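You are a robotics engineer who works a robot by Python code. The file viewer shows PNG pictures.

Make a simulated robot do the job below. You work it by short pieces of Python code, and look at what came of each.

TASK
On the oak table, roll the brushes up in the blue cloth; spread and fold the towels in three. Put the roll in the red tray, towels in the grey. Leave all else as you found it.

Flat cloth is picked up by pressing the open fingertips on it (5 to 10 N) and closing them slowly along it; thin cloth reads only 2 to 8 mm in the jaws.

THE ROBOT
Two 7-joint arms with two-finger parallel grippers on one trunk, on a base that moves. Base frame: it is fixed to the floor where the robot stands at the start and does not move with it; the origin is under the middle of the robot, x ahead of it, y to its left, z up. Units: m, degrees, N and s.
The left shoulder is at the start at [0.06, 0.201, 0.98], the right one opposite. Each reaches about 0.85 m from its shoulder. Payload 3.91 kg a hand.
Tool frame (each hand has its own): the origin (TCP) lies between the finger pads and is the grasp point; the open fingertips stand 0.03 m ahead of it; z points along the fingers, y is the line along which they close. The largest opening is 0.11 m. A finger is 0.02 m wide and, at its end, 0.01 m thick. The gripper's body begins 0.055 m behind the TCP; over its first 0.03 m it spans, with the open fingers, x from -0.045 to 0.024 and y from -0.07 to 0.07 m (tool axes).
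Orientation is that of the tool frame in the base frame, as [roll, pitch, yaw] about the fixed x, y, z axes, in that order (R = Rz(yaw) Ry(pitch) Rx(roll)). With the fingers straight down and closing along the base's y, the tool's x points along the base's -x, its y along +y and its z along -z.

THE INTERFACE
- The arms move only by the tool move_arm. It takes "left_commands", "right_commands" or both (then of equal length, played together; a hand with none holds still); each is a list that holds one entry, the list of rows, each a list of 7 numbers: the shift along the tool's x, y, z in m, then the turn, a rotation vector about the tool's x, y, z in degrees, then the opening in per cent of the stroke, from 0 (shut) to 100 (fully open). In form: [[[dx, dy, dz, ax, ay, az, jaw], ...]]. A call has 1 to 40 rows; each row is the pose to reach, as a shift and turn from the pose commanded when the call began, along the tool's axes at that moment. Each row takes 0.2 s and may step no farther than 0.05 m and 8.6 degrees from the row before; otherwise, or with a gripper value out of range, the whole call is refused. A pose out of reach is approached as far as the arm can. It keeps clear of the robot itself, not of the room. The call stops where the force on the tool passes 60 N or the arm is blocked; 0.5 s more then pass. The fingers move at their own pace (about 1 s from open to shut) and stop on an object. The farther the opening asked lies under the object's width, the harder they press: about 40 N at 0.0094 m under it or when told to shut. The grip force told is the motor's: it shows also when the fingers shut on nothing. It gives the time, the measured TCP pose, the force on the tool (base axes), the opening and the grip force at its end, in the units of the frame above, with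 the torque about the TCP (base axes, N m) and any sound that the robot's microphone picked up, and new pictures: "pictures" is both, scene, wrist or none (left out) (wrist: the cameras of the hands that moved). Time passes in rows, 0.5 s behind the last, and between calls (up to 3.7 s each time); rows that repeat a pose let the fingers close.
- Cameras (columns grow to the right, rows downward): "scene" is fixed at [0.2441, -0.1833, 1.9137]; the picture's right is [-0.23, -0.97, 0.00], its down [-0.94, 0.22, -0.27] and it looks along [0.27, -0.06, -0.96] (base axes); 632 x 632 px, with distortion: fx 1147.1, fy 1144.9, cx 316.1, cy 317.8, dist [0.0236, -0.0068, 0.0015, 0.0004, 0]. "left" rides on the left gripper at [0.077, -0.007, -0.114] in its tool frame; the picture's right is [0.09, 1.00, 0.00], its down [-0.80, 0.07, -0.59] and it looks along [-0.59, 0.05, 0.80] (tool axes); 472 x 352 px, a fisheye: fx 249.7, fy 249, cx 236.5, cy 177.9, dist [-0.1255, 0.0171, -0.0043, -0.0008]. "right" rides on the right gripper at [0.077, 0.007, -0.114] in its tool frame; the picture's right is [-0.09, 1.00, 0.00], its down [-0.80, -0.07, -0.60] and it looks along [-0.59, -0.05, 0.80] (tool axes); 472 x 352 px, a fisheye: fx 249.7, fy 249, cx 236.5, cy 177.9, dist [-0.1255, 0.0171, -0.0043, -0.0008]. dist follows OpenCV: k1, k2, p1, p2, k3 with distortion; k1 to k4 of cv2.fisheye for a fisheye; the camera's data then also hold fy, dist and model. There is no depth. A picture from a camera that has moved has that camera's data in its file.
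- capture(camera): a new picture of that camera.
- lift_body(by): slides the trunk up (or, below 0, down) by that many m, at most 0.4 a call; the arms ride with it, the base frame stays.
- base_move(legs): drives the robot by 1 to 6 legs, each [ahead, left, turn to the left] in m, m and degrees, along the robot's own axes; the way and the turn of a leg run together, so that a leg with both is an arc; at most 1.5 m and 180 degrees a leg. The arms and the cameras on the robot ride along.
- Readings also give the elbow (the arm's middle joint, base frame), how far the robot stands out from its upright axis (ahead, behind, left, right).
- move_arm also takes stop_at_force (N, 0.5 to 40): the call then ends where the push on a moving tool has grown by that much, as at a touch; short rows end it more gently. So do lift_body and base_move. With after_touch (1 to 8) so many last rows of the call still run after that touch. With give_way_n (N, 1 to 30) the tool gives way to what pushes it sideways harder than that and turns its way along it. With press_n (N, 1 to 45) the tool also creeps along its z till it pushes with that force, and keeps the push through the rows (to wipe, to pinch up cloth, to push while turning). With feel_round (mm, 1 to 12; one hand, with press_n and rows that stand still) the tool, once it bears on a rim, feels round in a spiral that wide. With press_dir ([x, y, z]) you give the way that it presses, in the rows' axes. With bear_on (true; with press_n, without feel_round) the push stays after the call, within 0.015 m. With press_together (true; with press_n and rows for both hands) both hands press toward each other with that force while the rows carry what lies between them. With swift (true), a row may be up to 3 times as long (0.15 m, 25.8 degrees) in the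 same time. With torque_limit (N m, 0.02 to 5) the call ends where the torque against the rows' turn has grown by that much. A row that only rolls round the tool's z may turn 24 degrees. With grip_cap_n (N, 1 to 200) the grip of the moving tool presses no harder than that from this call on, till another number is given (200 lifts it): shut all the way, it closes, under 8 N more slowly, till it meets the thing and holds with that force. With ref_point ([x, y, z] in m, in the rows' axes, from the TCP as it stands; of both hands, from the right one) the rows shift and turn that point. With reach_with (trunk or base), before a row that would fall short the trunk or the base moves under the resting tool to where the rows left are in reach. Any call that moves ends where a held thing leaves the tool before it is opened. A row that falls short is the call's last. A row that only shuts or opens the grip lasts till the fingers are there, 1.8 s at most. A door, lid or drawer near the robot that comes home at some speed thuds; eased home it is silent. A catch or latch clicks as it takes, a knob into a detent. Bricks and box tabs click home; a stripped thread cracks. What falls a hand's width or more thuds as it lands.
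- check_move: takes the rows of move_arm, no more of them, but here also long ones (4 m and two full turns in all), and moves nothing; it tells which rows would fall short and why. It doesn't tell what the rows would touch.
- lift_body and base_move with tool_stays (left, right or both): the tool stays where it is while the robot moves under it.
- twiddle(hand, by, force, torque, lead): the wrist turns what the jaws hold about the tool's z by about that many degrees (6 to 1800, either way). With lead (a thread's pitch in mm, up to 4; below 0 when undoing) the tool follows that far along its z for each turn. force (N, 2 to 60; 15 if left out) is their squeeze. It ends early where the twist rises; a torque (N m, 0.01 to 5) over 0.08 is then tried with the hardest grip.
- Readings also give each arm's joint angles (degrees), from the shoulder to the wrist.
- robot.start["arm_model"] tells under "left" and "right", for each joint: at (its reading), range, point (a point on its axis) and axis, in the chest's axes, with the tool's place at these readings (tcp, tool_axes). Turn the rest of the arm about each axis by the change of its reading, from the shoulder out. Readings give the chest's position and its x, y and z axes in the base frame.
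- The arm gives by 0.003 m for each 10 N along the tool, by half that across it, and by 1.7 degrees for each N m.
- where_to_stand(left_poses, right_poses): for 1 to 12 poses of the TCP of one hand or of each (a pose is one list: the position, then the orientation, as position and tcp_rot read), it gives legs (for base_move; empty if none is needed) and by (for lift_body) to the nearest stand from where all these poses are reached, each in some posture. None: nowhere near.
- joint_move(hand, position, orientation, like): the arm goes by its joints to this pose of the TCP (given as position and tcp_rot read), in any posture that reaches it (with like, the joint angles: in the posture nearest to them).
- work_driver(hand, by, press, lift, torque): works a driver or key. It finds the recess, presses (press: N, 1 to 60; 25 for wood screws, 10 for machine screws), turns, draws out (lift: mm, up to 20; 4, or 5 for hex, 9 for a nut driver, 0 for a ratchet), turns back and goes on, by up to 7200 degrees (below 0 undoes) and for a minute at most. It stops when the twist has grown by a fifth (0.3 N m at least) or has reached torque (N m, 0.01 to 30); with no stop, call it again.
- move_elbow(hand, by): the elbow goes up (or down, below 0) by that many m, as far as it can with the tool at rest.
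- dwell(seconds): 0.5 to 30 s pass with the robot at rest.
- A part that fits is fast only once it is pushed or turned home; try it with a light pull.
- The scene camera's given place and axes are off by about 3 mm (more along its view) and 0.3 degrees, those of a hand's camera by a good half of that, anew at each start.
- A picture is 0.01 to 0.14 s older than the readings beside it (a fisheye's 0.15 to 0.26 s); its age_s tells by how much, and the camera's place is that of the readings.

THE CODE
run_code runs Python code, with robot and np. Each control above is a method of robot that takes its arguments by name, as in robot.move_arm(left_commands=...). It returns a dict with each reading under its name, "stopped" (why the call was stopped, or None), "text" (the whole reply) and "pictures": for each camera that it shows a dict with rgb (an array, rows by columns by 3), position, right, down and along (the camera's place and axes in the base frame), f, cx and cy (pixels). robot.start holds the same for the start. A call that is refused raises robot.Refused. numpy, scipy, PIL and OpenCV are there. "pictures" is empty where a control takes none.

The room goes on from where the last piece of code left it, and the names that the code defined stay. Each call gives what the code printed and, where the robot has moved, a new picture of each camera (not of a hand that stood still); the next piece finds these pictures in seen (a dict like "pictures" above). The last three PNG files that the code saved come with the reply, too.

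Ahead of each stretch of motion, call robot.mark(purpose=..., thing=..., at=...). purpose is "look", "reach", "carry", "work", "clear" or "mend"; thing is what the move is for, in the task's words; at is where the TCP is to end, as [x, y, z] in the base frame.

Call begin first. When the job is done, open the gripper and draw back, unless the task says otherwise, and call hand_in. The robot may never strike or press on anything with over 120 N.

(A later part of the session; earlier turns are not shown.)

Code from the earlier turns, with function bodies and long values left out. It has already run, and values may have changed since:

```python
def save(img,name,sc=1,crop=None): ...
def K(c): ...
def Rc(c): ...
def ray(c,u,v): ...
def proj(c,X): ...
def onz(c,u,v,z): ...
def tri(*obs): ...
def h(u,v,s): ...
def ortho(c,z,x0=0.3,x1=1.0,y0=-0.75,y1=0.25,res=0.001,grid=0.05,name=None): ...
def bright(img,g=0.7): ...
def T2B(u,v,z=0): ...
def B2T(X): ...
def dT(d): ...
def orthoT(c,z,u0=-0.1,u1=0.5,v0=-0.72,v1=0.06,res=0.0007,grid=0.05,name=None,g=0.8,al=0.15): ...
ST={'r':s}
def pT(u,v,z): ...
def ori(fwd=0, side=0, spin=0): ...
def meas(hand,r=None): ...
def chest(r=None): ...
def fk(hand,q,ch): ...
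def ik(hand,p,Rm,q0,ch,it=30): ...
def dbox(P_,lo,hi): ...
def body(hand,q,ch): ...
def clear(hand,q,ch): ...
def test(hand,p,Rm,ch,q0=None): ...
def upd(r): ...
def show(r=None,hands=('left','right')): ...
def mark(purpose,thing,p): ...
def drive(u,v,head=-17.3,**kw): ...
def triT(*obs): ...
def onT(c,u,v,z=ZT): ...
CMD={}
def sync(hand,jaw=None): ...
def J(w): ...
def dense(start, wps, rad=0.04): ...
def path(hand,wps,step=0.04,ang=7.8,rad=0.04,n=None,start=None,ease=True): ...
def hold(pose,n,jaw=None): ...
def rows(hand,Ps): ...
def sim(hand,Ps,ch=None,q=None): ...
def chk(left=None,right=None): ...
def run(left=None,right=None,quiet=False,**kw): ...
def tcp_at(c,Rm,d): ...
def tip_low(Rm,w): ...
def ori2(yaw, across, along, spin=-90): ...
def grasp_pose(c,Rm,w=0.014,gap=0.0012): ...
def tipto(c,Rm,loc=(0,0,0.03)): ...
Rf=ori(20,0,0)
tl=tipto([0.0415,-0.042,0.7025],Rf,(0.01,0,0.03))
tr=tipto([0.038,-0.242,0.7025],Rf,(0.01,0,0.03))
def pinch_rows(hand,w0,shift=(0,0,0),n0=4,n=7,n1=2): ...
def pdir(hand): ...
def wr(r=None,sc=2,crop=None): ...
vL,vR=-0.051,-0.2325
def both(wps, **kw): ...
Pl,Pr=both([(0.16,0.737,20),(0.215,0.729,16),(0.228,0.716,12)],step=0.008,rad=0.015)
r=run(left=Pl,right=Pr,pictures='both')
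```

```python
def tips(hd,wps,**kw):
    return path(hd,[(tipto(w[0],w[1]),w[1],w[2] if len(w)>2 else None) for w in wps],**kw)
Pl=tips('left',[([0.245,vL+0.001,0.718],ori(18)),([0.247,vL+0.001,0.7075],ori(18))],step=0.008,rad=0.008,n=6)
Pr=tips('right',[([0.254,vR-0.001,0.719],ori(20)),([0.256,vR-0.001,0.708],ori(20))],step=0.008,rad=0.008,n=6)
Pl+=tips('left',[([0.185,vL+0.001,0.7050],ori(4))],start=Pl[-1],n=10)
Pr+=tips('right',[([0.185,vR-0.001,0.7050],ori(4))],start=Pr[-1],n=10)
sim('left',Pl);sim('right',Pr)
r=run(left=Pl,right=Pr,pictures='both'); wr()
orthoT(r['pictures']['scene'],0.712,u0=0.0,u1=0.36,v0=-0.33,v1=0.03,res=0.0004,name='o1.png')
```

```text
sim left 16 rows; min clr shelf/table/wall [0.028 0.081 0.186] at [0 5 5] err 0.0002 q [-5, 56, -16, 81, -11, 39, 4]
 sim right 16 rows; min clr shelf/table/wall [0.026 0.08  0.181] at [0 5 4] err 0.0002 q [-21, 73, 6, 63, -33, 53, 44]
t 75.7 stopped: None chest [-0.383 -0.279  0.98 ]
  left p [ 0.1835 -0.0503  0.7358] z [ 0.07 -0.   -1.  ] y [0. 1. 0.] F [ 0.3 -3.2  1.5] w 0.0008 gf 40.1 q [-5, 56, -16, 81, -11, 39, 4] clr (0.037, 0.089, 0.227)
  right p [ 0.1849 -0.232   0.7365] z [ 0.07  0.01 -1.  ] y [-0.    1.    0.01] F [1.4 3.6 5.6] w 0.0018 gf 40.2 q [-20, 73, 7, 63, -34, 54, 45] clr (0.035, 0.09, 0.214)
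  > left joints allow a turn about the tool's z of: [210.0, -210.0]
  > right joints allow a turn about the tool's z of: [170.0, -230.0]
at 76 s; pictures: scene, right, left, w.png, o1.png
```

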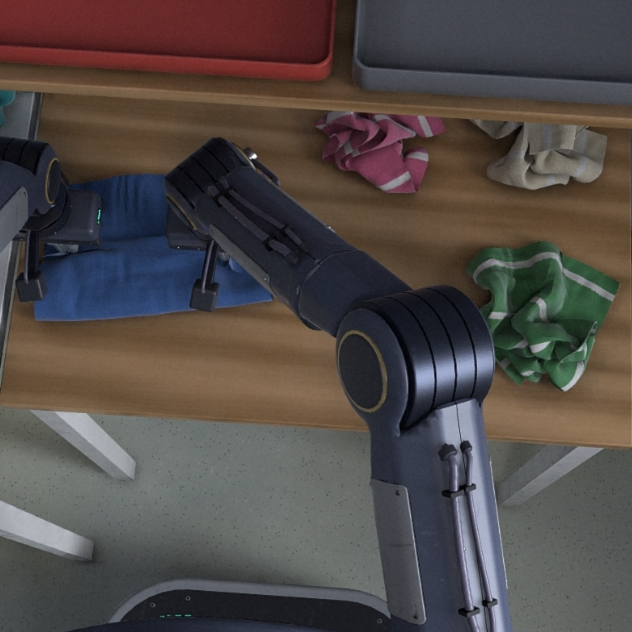

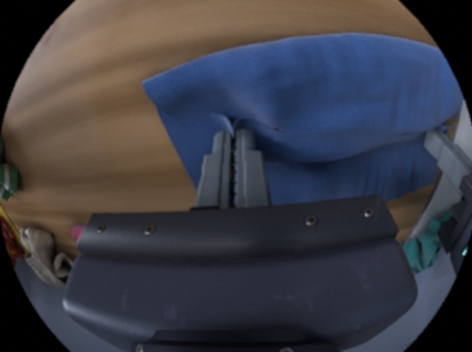

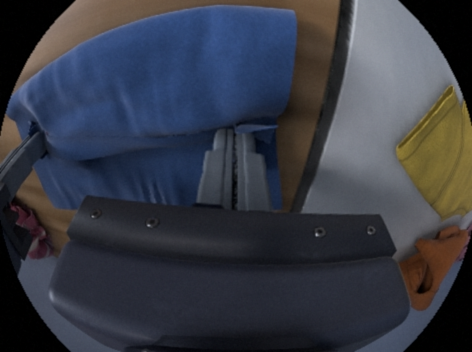

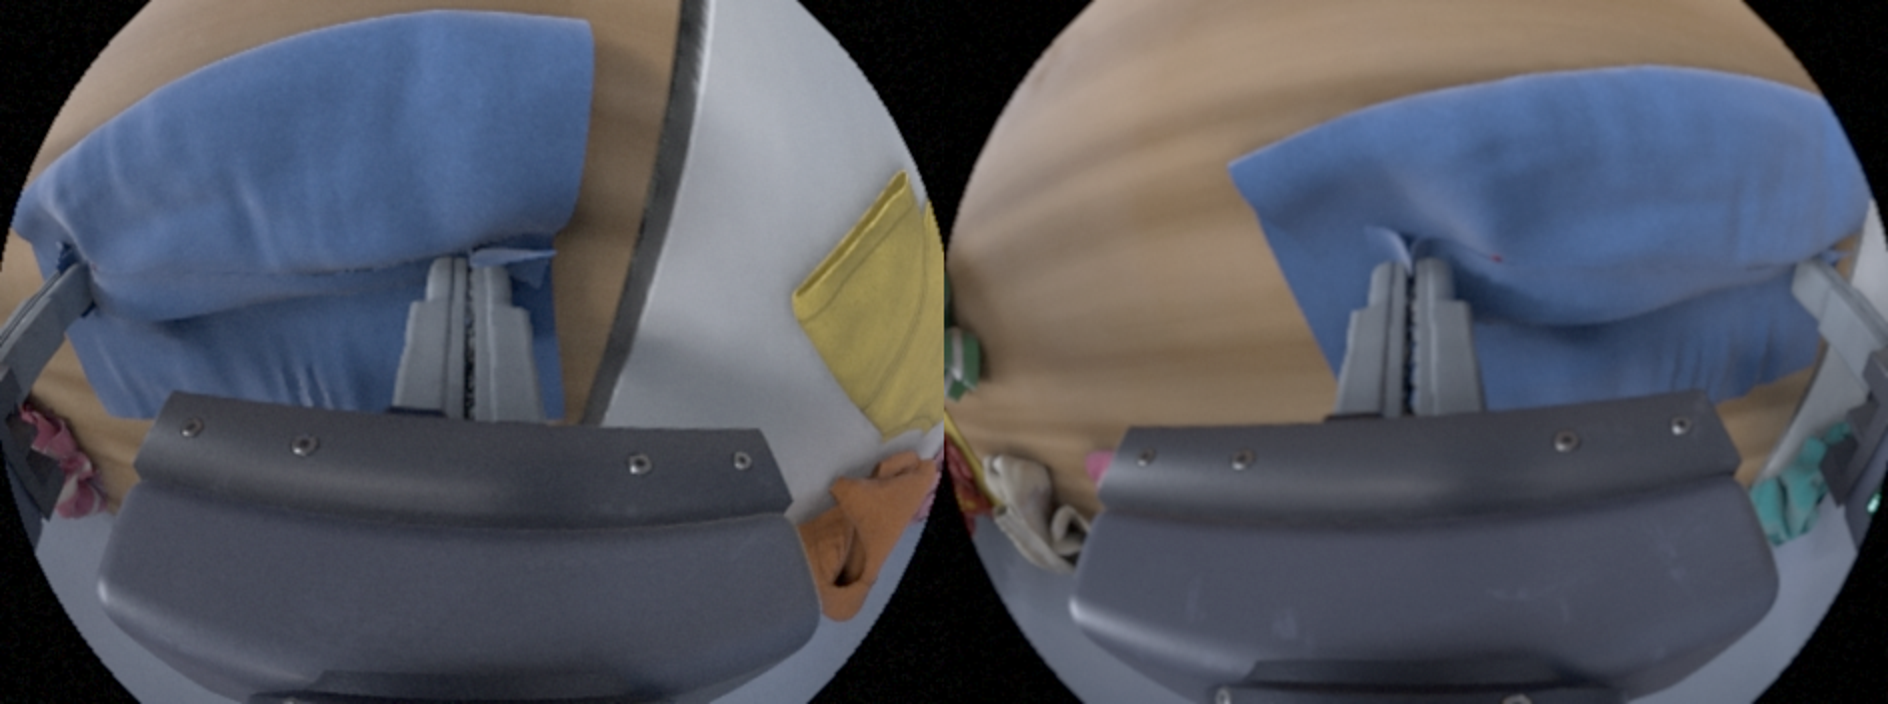

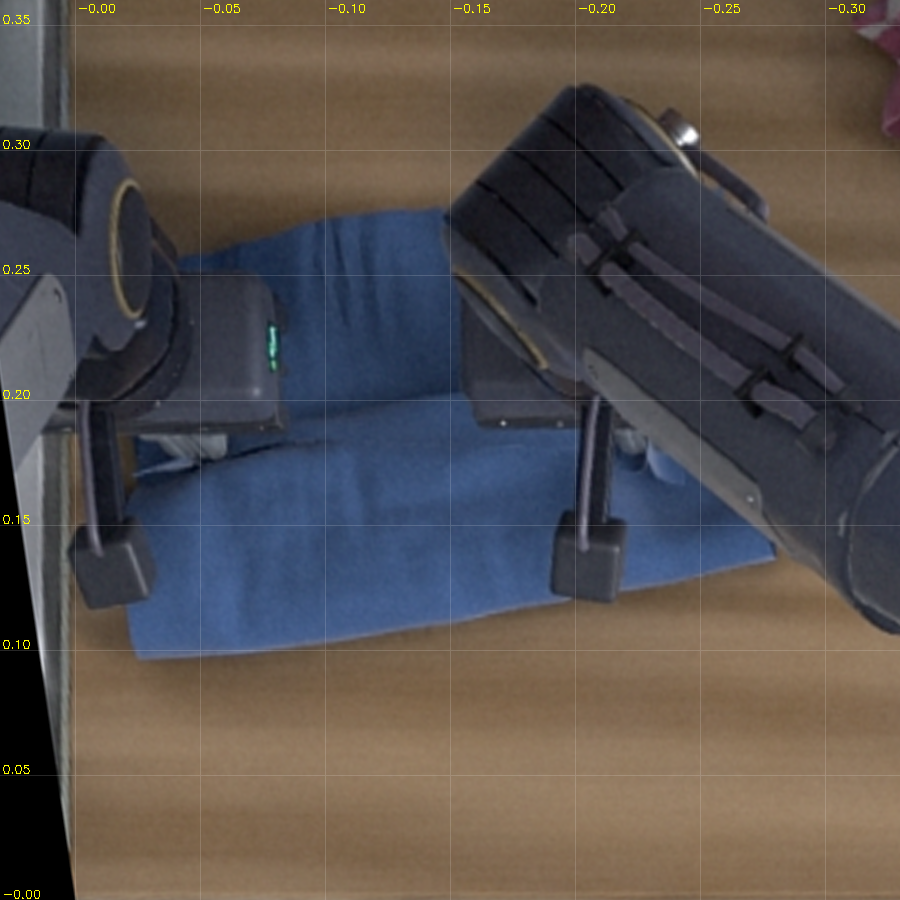

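```python
LEAN=18
def oriR(hd,tilt,yaw=0,lean=None):
    # closing across the roll; tilt>0: fingers point forward; leaning outward, camera outside
    lean=LEAN if lean is None else lean
    return ori2(yaw,tilt,-lean,-90) if hd=='left' else ori2(yaw,tilt,lean,90)
PP={}
for hd,sg,v in (('left',1,-0.035),('right',-1,-0.245)):
    p,Rm,_=CMD[hd]; o=[[p+[0,0,0.002],Rm,J(0.01)]]+hold([p+[0,0,0.003],Rm,J(0.02)],3)
    PP[hd]=o+path(hd,[(p+[-0.01,sg*0.005,0.03],),([0.14,v+sg*0.015,0.785],ori(0,-sg*10,-sg*35),J(0.06)),([0.14,v,0.785],oriR(hd,0,8),100)],start=o[-1],rad=0.015,n=18)
chk(PP['left'],PP['right'])
mark('reach','blue cloth with the brushes',PP['right'][-1][0])
r=run(**PP,pictures='both'); wr()
orthoT(r['pictures']['scene'],0.712,u0=0.0,u1=0.36,v0=-0.33,v1=0.03,res=0.0004,name='o1.png')
```

```text
sim left 22 rows; min clr shelf/table/wall [0.025 0.091 0.225] at [5 0 0] err 0.0 q [23, 45, 17, 88, -18, 47, -81]
 sim right 22 rows; min clr shelf/table/wall [0.016 0.09  0.212] at [5 0 0] err 0.0 q [3, 66, 38, 78, -45, 54, -51]
 check: every row is in reach
t 80.6 stopped: None chest [-0.383 -0.279  0.98 ]
  left p [ 0.1399 -0.0349  0.785 ] z [ 0.03 -0.3  -0.95] y [ 0.99  0.14 -0.01] F [-0.2  0.   0.3] w 0.108 gf 0.1 q [23, 44, 16, 88, -18, 47, -81] clr (0.04, 0.131, 0.238)
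  right p [ 0.139  -0.2449  0.7847] z [-0.05  0.3  -0.95] y [-0.99 -0.14  0.01] F [-0.   0.1 -0.1] w 0.1085 gf 0.0 q [2, 66, 37, 78, -44, 55, -51] clr (0.019, 0.13, 0.234)
  > left joints allow a turn about the tool's z of: [120.0, -310.0]
  > right joints allow a turn about the tool's z of: [280.0, -130.0]
at 81 s; pictures: scene, right, left, w.png, o1.png
```

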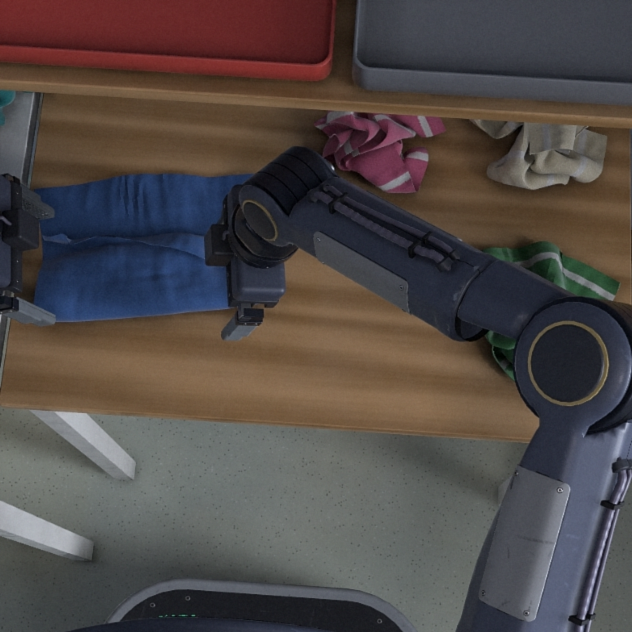

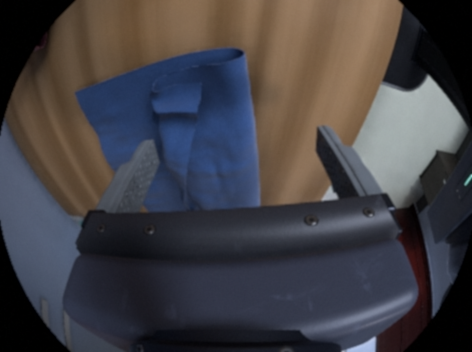

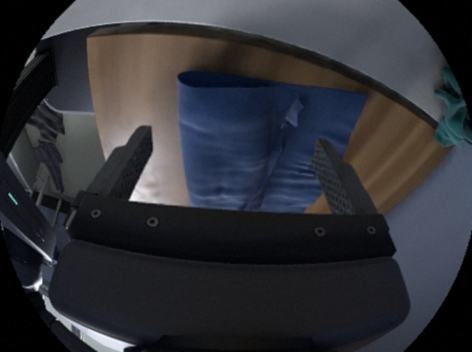

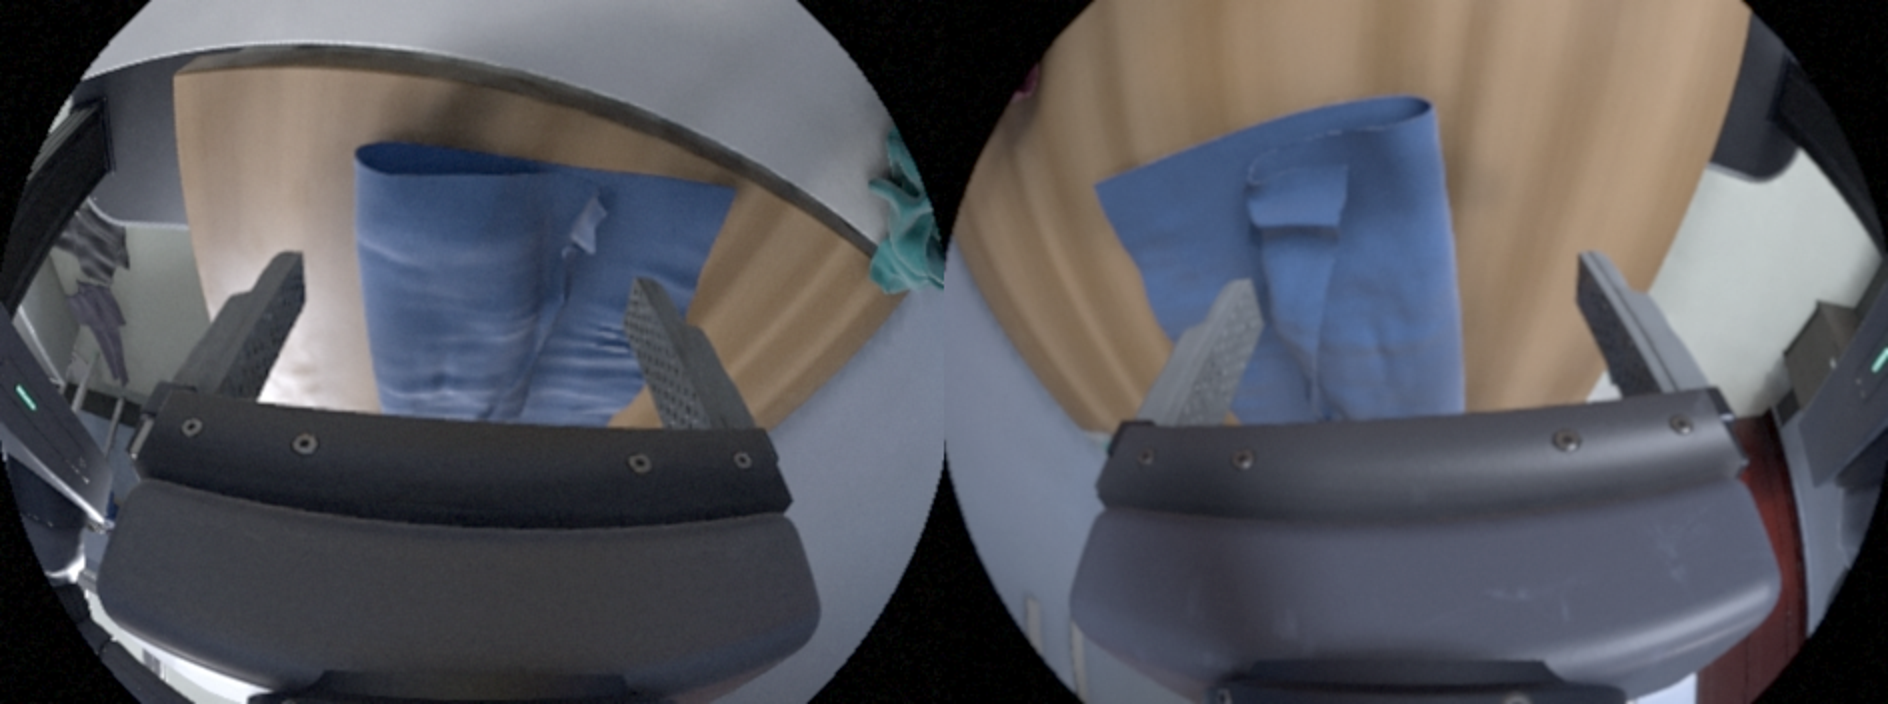

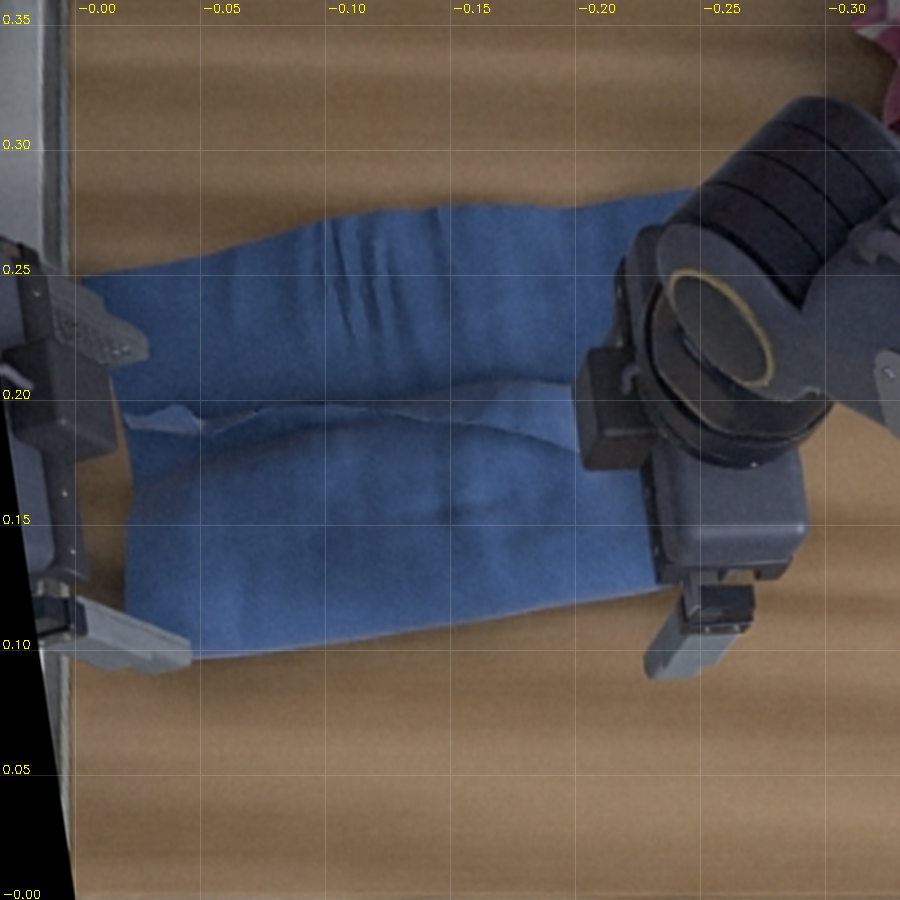

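```python
YAW=8.5; ax_u=np.array([np.cos(np.radians(YAW)),np.sin(np.radians(YAW)),0])
PP={}
for hd,c0 in (('left',[0.150,-0.084,0.7066]),('right',[0.1635,-0.175,0.7066])):
    Rm=oriR(hd,0,YAW); p=tipto(c0,Rm)
    a=path(hd,[(p+[0,0,0.03],Rm),(p,)],n=6,rad=0.02)
    ws=np.linspace(0.108,0.040,13)[1:]
    a+=[[p-ax_u*(0.108-w)/2*0.92,Rm,J(w)] for w in ws]; a+=hold(a[-1],2)
    PP[hd]=a
chk(PP['left'],PP['right'])
mark('work','blue cloth with the brushes',PP['right'][-1][0])
r=run(**PP,pictures='both',grip_cap_n=16); wr()
orthoT(r['pictures']['scene'],0.712,u0=0.0,u1=0.36,v0=-0.33,v1=0.03,res=0.0004,name='o1.png')
```

```text
sim left 20 rows; min clr shelf/table/wall [0.04  0.08  0.228] at [0 5 3] err 0.0002 q [19, 49, 13, 95, -21, 35, -75]
 sim right 20 rows; min clr shelf/table/wall [0.019 0.08  0.208] at [0 5 3] err 0.0 q [-4, 75, 34, 73, -47, 50, -48]
 check: every row is in reach
t 85.3 stopped: None chest [-0.383 -0.279  0.98 ]
  left p [ 0.1179 -0.0795  0.735 ] z [ 0.05 -0.3  -0.95] y [0.99 0.15 0.01] F [ 0.1 -0.4  0.2] w 0.0464 gf 4.5 q [19, 49, 14, 96, -21, 35, -76] clr (0.089, 0.08, 0.261)
  right p [ 0.1336 -0.1887  0.7351] z [-0.04  0.31 -0.95] y [-0.99 -0.15 -0.  ] F [-2.3  0.   1.8] w 0.0432 gf 7.3 q [-4, 75, 34, 73, -48, 50, -47] clr (0.062, 0.081, 0.24)
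  > left joints allow a turn about the tool's z of: [120.0, -310.0]
  > right joints allow a turn about the tool's z of: [280.0, -130.0]
at 85 s; pictures: scene, right, left, w.png, o1.png
```

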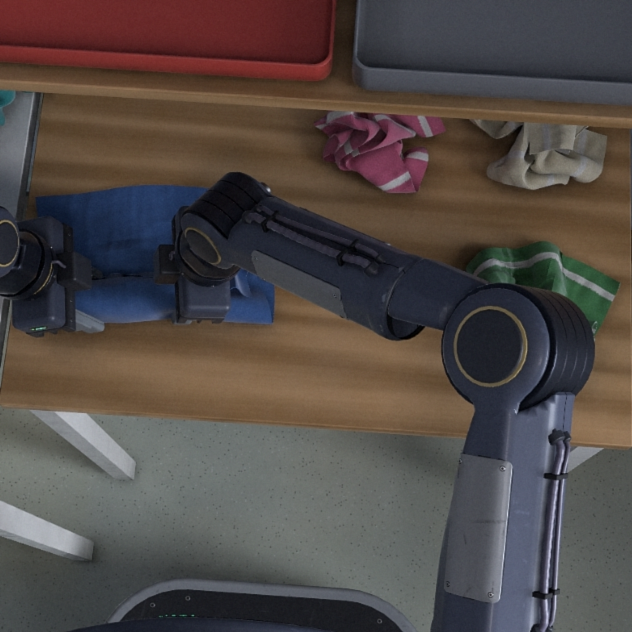

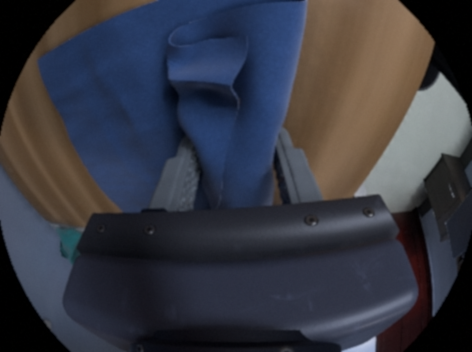

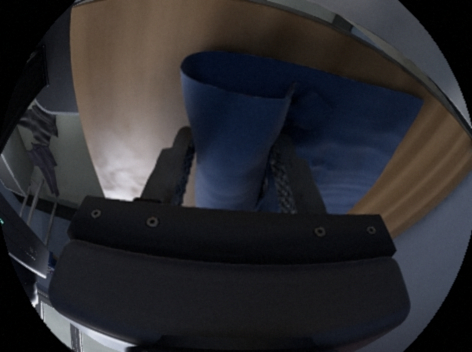

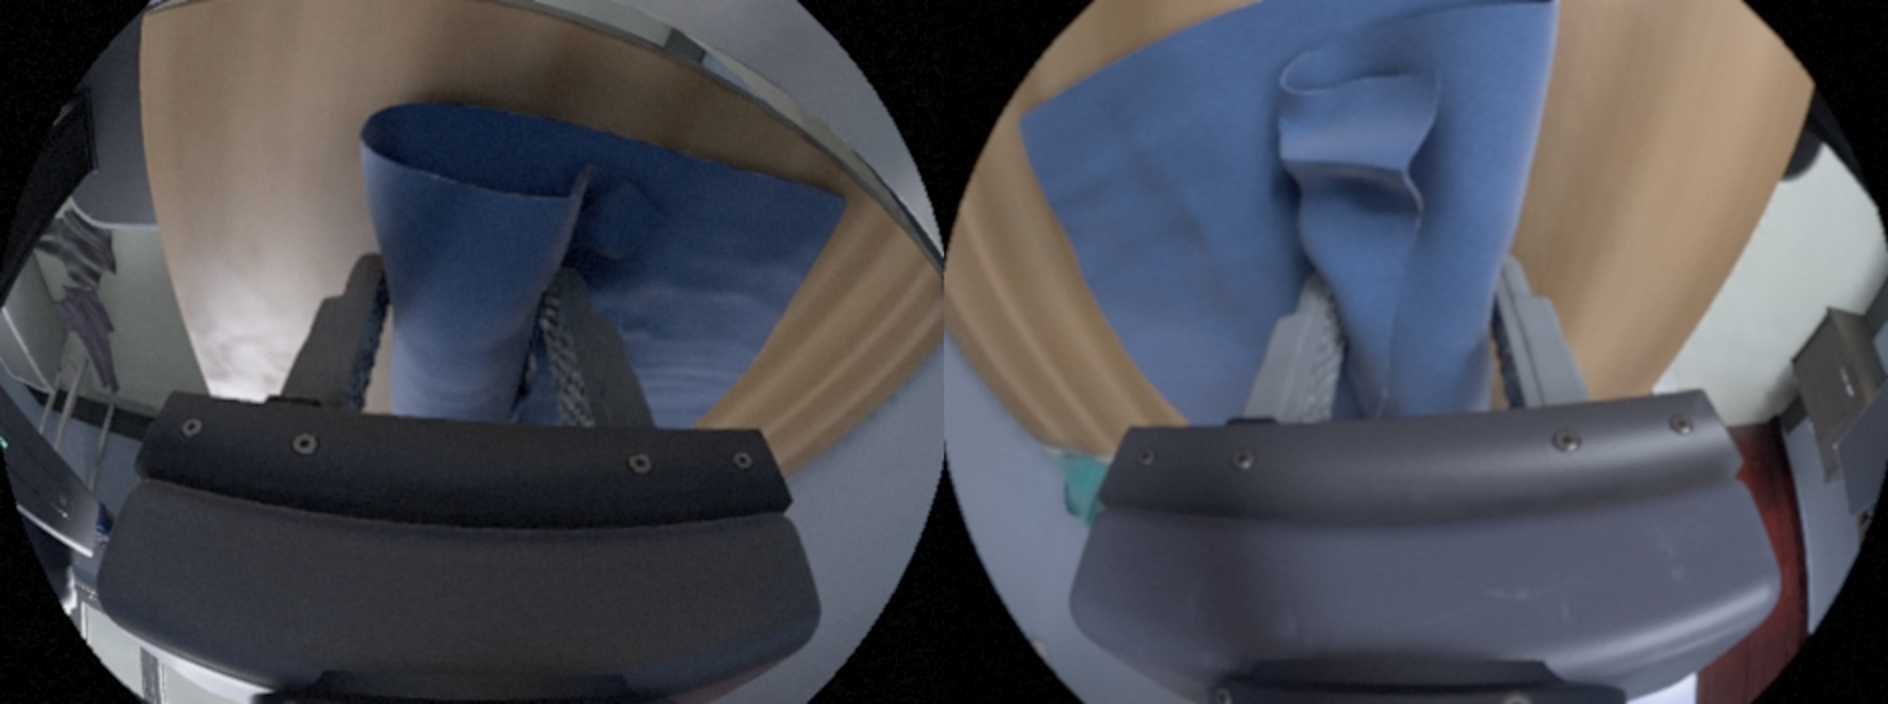

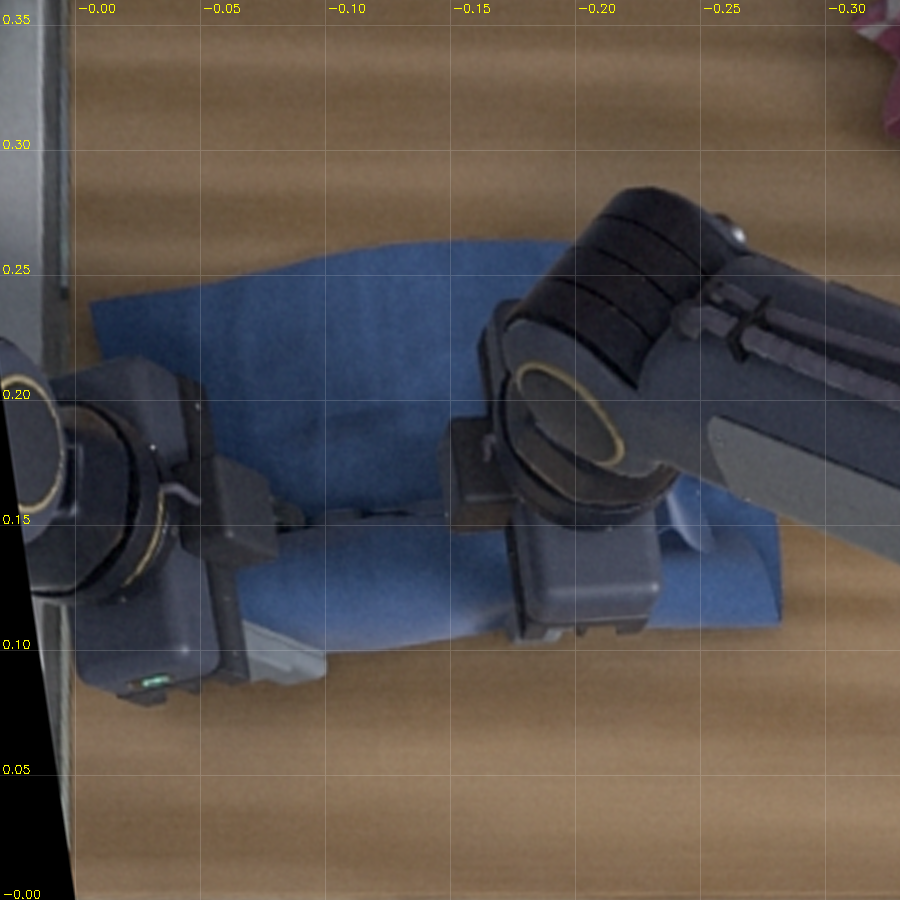

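```python
DC={'left':0.021,'right':0.021}; HALF=0.0487
def rpose(hd,C,tilt,d,w,yaw=0):
    sg=1 if hd=='left' else -1; Rm=oriR(hd,tilt,yaw)
    c=np.array(C,float)+sg*HALF*np.array([-np.sin(np.radians(yaw)),np.cos(np.radians(yaw)),0])
    return [c-Rm[:,2]*d,Rm,J(w)]
def sstep(n): 
    w=np.ones(n); w[0]=0.5; w[-1]=0.35; w[-2]=0.8; return np.cumsum(w)/w.sum()
C0=np.array([0.1259,-0.134,0.715]); C1=np.array([0.065,-0.134,0.750])
print(rpose('left',C0,0,0.021,0.04,8.3)[0],CMD['left'][0],rpose('right',C0,0,0.021,0.04,8.3)[0],CMD['right'][0])
PP={}
for hd in ('left','right'):
    a=hold(CMD[hd],2,J(0.036))
    for t in sstep(12): a.append(rpose(hd,C0+(C1-C0)*t,-48*t,0.021,0.036,8.3*(1-t)))
    PP[hd]=a; print([round(x[0][2]+tip_low(x[1],0.046),4) for x in a])
chk(PP['left'],PP['right'])
for tl_ in (48,):
    for hd in ('left','right'): print(hd,test(hd,*rpose(hd,C1,tl_,0.012,0.06)[:2],chest()))
```

```text
[ 0.11793307 -0.07938871  0.73497219] [ 0.11788685 -0.07954182  0.735     ] [ 0.13386693 -0.18861129  0.73497219] [ 0.13356266 -0.18871933  0.7351    ]
[np.float64(0.7032), np.float64(0.7032), np.float64(0.7037), np.float64(0.7045), np.float64(0.7053), np.float64(0.7063), np.float64(0.7074), np.float64(0.7087), np.float64(0.7101), np.float64(0.7116), np.float64(0.7133), np.float64(0.7152), np.float64(0.7169), np.float64(0.7177)]
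[np.float64(0.7034), np.float64(0.7034), np.float64(0.7037), np.float64(0.7045), np.float64(0.7053), np.float64(0.7063), np.float64(0.7074), np.float64(0.7087), np.float64(0.7101), np.float64(0.7116), np.float64(0.7133), np.float64(0.7152), np.float64(0.7169), np.float64(0.7177)]
 sim left 14 rows; min clr shelf/table/wall [0.039 0.041 0.17 ] at [10 13 13] err 0.0001 q [16, 67, 13, 61, -12, 98, -75]
 sim right 14 rows; min clr shelf/table/wall [0.039 0.041 0.167] at [ 6 13 13] err 0.0001 q [-4, 90, 42, 45, -22, 95, -44]
 check: every row is in reach
left (array([ 13.,  44.,  -8., 133., -31., -45., -91.]), 0.0, array([-0.096,  0.055,  1.191]), (0.234, 0.043, 0.38))
right (array([ -23.,   66.,   16.,  116., -146.,   54.,   64.]), 0.0, array([-0.041, -0.412,  1.151]), (0.218, 0.043, 0.38))
at 86 s; pictures: scene, right, left
```

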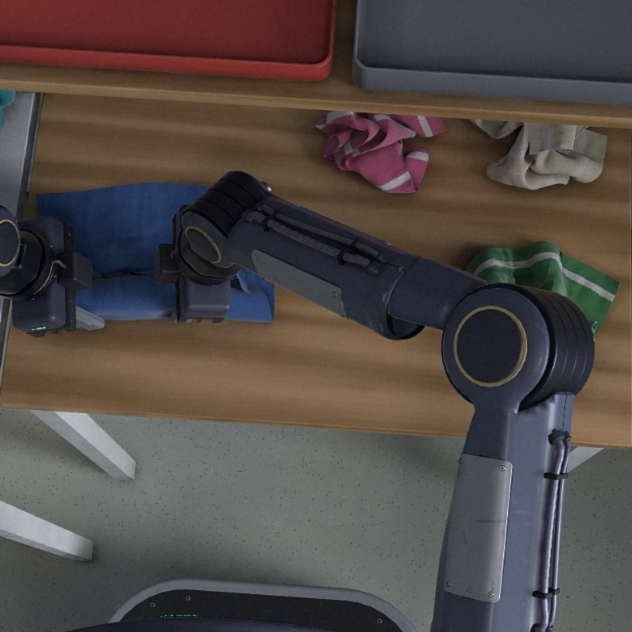

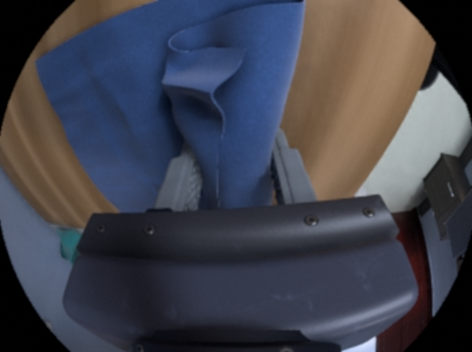

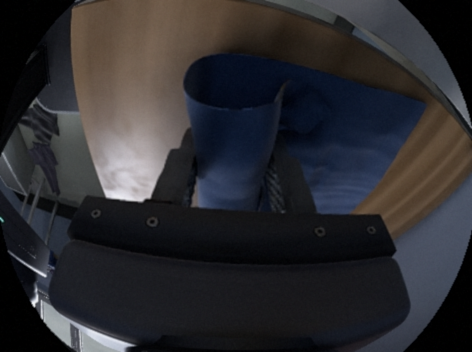

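```python
c=robot.capture(camera='left'); print({k:v for k,v in c.items() if 'grip' in k or 'force' in k}); print(c['text'][:600])
save(np.hstack([bright(seen['left']['rgb'],0.55),bright(seen['right']['rgb'])]),'w.png',2)
```

```text
{}
taken
at 86 s; pictures: w.png
```

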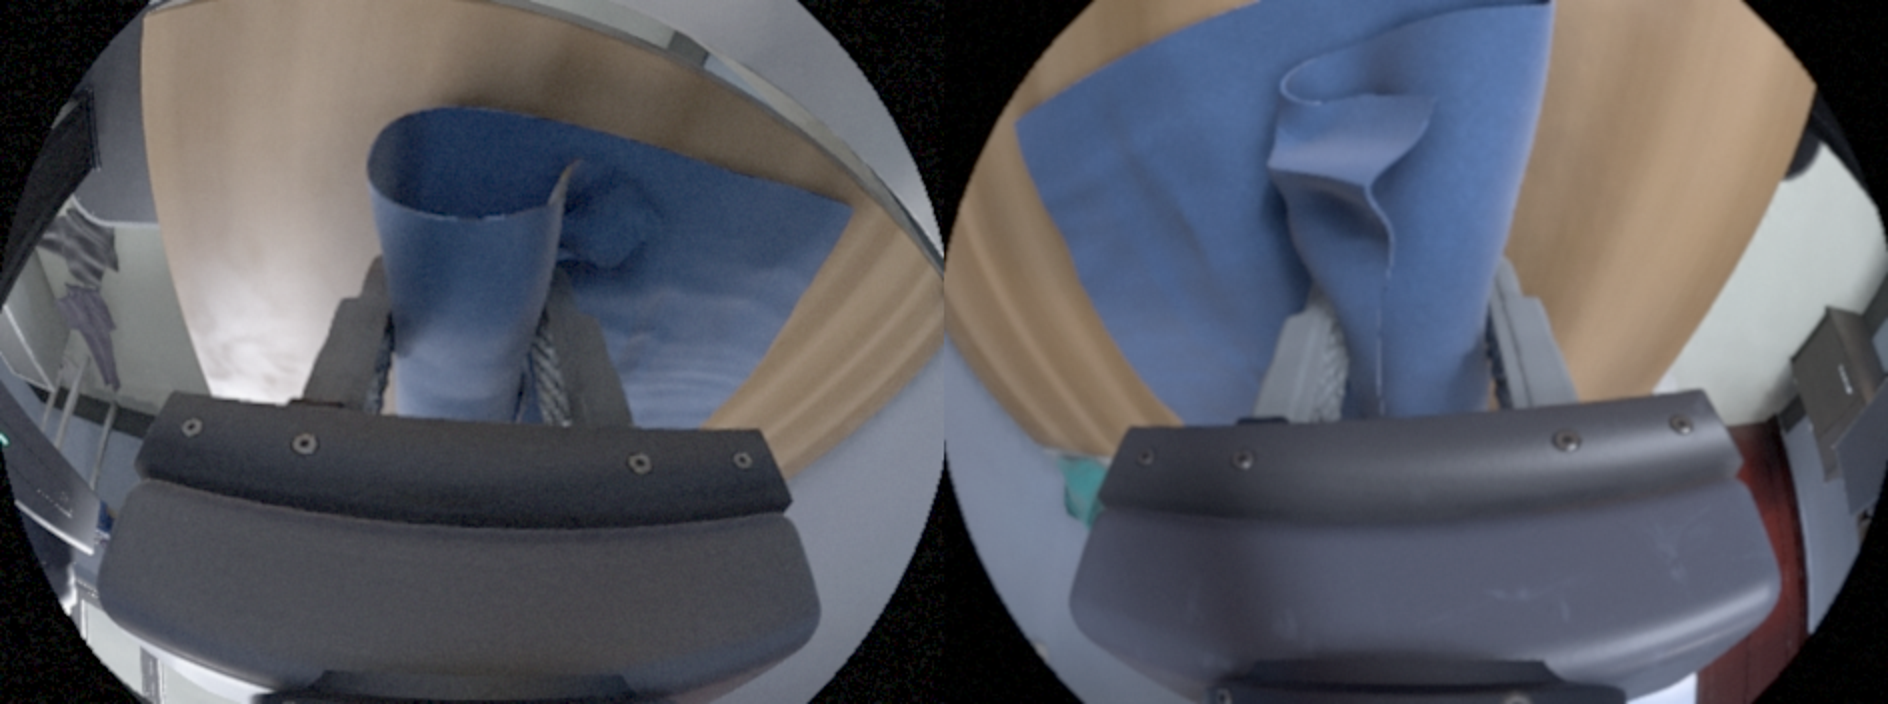

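```python
r=run(left=hold(CMD['left'],2,J(0.034))+hold(CMD['left'],5,J(0.027)),right=hold(CMD['right'],2,J(0.034))+hold(CMD['right'],5,J(0.026)),pictures='wrist')
def wr(r=None,sc=2,crop=None,g=0.6):
    P_=(r or ST['r'])['pictures']; ims=[bright(P_[k]['rgb'],g) for k in ('left','right') if k in P_]
    if crop: ims=[i[crop[1]:crop[3],crop[0]:crop[2]] for i in ims]
    save(np.hstack(ims),'w.png',sc)
wr(sc=2.6,crop=(60,0,420,240))
```

```text
t 88.4 stopped: None chest [-0.383 -0.279  0.98 ]
  left p [ 0.1176 -0.0799  0.7358] z [ 0.05 -0.31 -0.95] y [0.99 0.15 0.01] F [0.3 0.9 1.7] w 0.0288 gf 5.8 q [20, 49, 14, 96, -21, 35, -76] clr (0.089, 0.081, 0.261)
  right p [ 0.1335 -0.1889  0.7356] z [-0.04  0.3  -0.95] y [-0.99 -0.15 -0.  ] F [-0.7 -0.7  2.9] w 0.0271 gf 5.5 q [-4, 75, 34, 73, -48, 50, -47] clr (0.062, 0.081, 0.24)
  > left joints allow a turn about the tool's z of: [120.0, -310.0]
  > right joints allow a turn about the tool's z of: [280.0, -130.0]
at 88 s; pictures: scene, right, left, w.png
```

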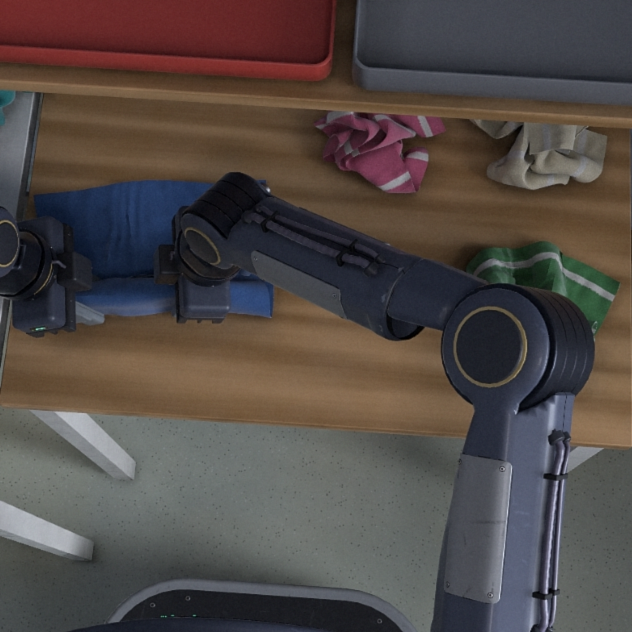

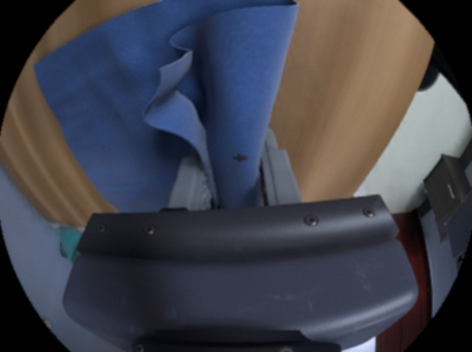

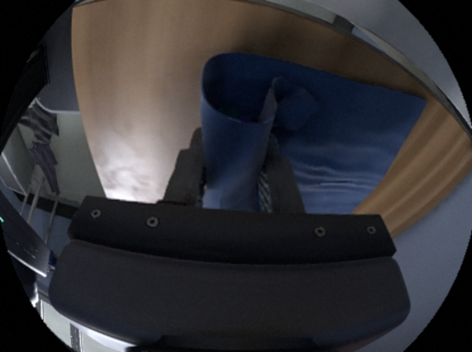

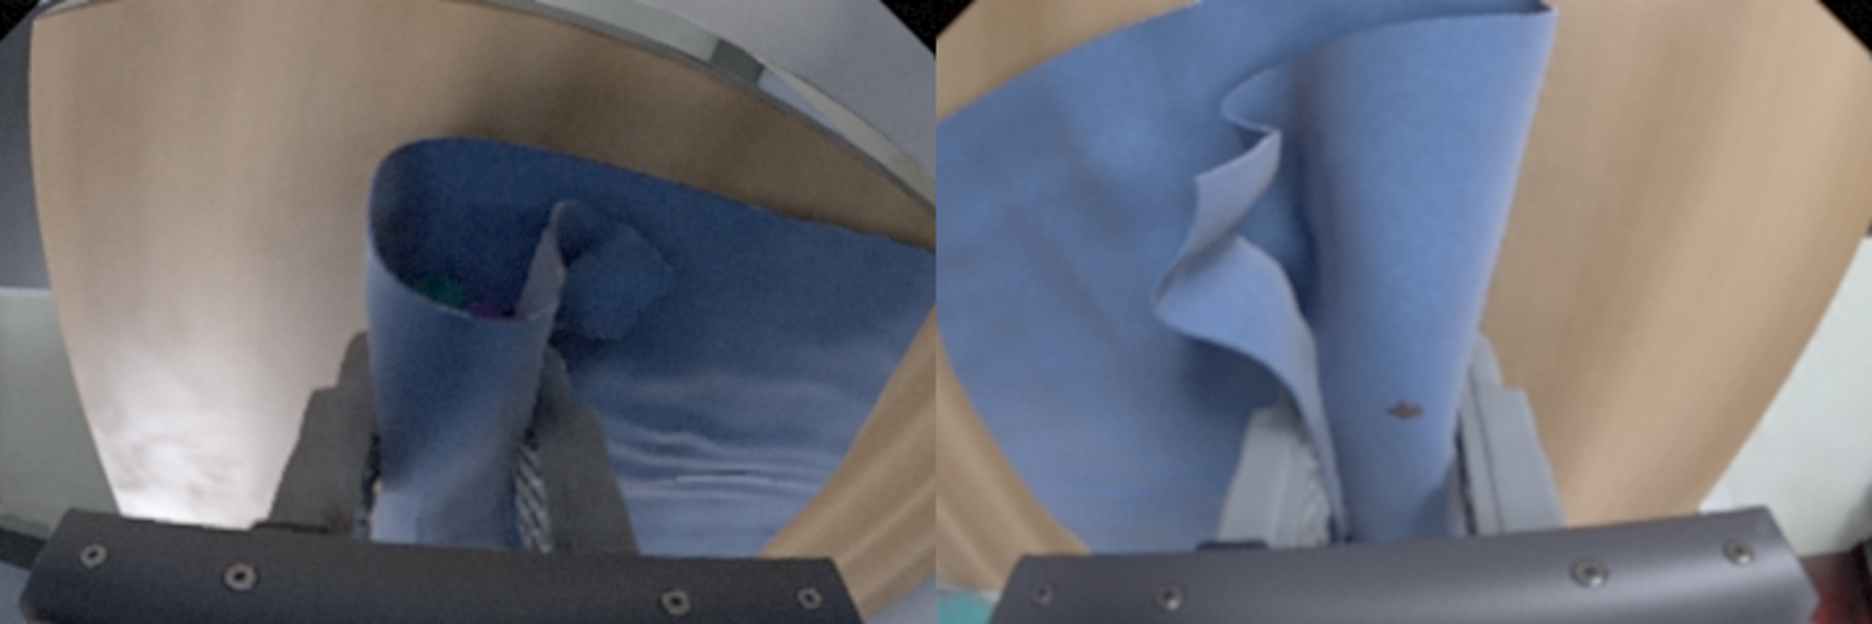

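```python
HALF=0.0518
C0=np.array([0.1256,-0.1344,0.7252]); C1=np.array([0.068,-0.134,0.744])
print(rpose('left',C0,0,0.011,0.04,8.3)[0],CMD['left'][0],rpose('right',C0,0,0.011,0.04,8.3)[0],CMD['right'][0])
PP={}
for hd,w in (('left',0.026),('right',0.0245)):
    a=[]
    for t in sstep(12):
        C=C0+(C1-C0)*t; C[2]=C0[2]+(C1[2]-C0[2])*(0.55*t+0.45*t*t)
        a.append(rpose(hd,C,-48*t,0.011,w,8.3*(1-t)))
    PP[hd]=a; print([round(float(x[0][2]+tip_low(x[1],0.029)),4) for x in a])
sim('left',PP['left']);sim('right',PP['right'])
mark('work','blue cloth with the brushes',PP['right'][-1][0])
r=run(**PP,pictures='both'); wr(sc=2.6,crop=(60,0,420,240))
orthoT(r['pictures']['scene'],0.73,u0=-0.05,u1=0.3,v0=-0.33,v1=0.03,res=0.0004,name='o1.png')
```

```text
[ 0.11763166 -0.07977898  0.73566162] [ 0.11756442 -0.07985172  0.7358    ] [ 0.13356834 -0.18902102  0.73566162] [ 0.13352665 -0.18894002  0.7356    ]
[0.7036, 0.7029, 0.7026, 0.7025, 0.7027, 0.7033, 0.7042, 0.7055, 0.707, 0.709, 0.7108, 0.7116]
[0.7036, 0.7029, 0.7026, 0.7025, 0.7027, 0.7033, 0.7042, 0.7055, 0.707, 0.709, 0.7108, 0.7116]
 sim left 12 rows; min clr shelf/table/wall [0.049 0.029 0.174] at [ 6 11 11] err 0.0001 q [16, 68, 13, 62, -12, 96, -76]
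 sim right 12 rows; min clr shelf/table/wall [0.046 0.029 0.171] at [ 4 11 11] err 0.0001 q [-4, 90, 41, 45, -22, 93, -44]
t 90.3 stopped: stopped in row 8 (right hand): the held thing left the tool; the commanded pose is now the measured one chest [-0.383 -0.279  0.98 ]
  left p [ 0.0904 -0.0781  0.744 ] z [-0.49 -0.33 -0.8 ] y [ 0.84  0.04 -0.54] F [-0.6  0.1 -0.1] w 0.0258 gf 0.0 q [18, 61, 14, 73, -14, 78, -77] clr (0.05, 0.045, 0.205)
  right p [ 0.0949 -0.1885  0.7442] z [-0.53  0.28 -0.8 ] y [-0.84 -0.04  0.54] F [ 0.1 -0.3  0. ] w 0.0241 gf 0.2 q [-4, 85, 39, 54, -29, 81, -48] clr (0.051, 0.045, 0.186)
  > left joints allow a turn about the tool's z of: [120.0, -290.0]
  > right joints allow a turn about the tool's z of: [250.0, -130.0]
  > stopped in row 8 (right hand): the held thing left the tool; the commanded pose is now the measured one
at 90 s; pictures: scene, right, left, w.png, o1.png
```

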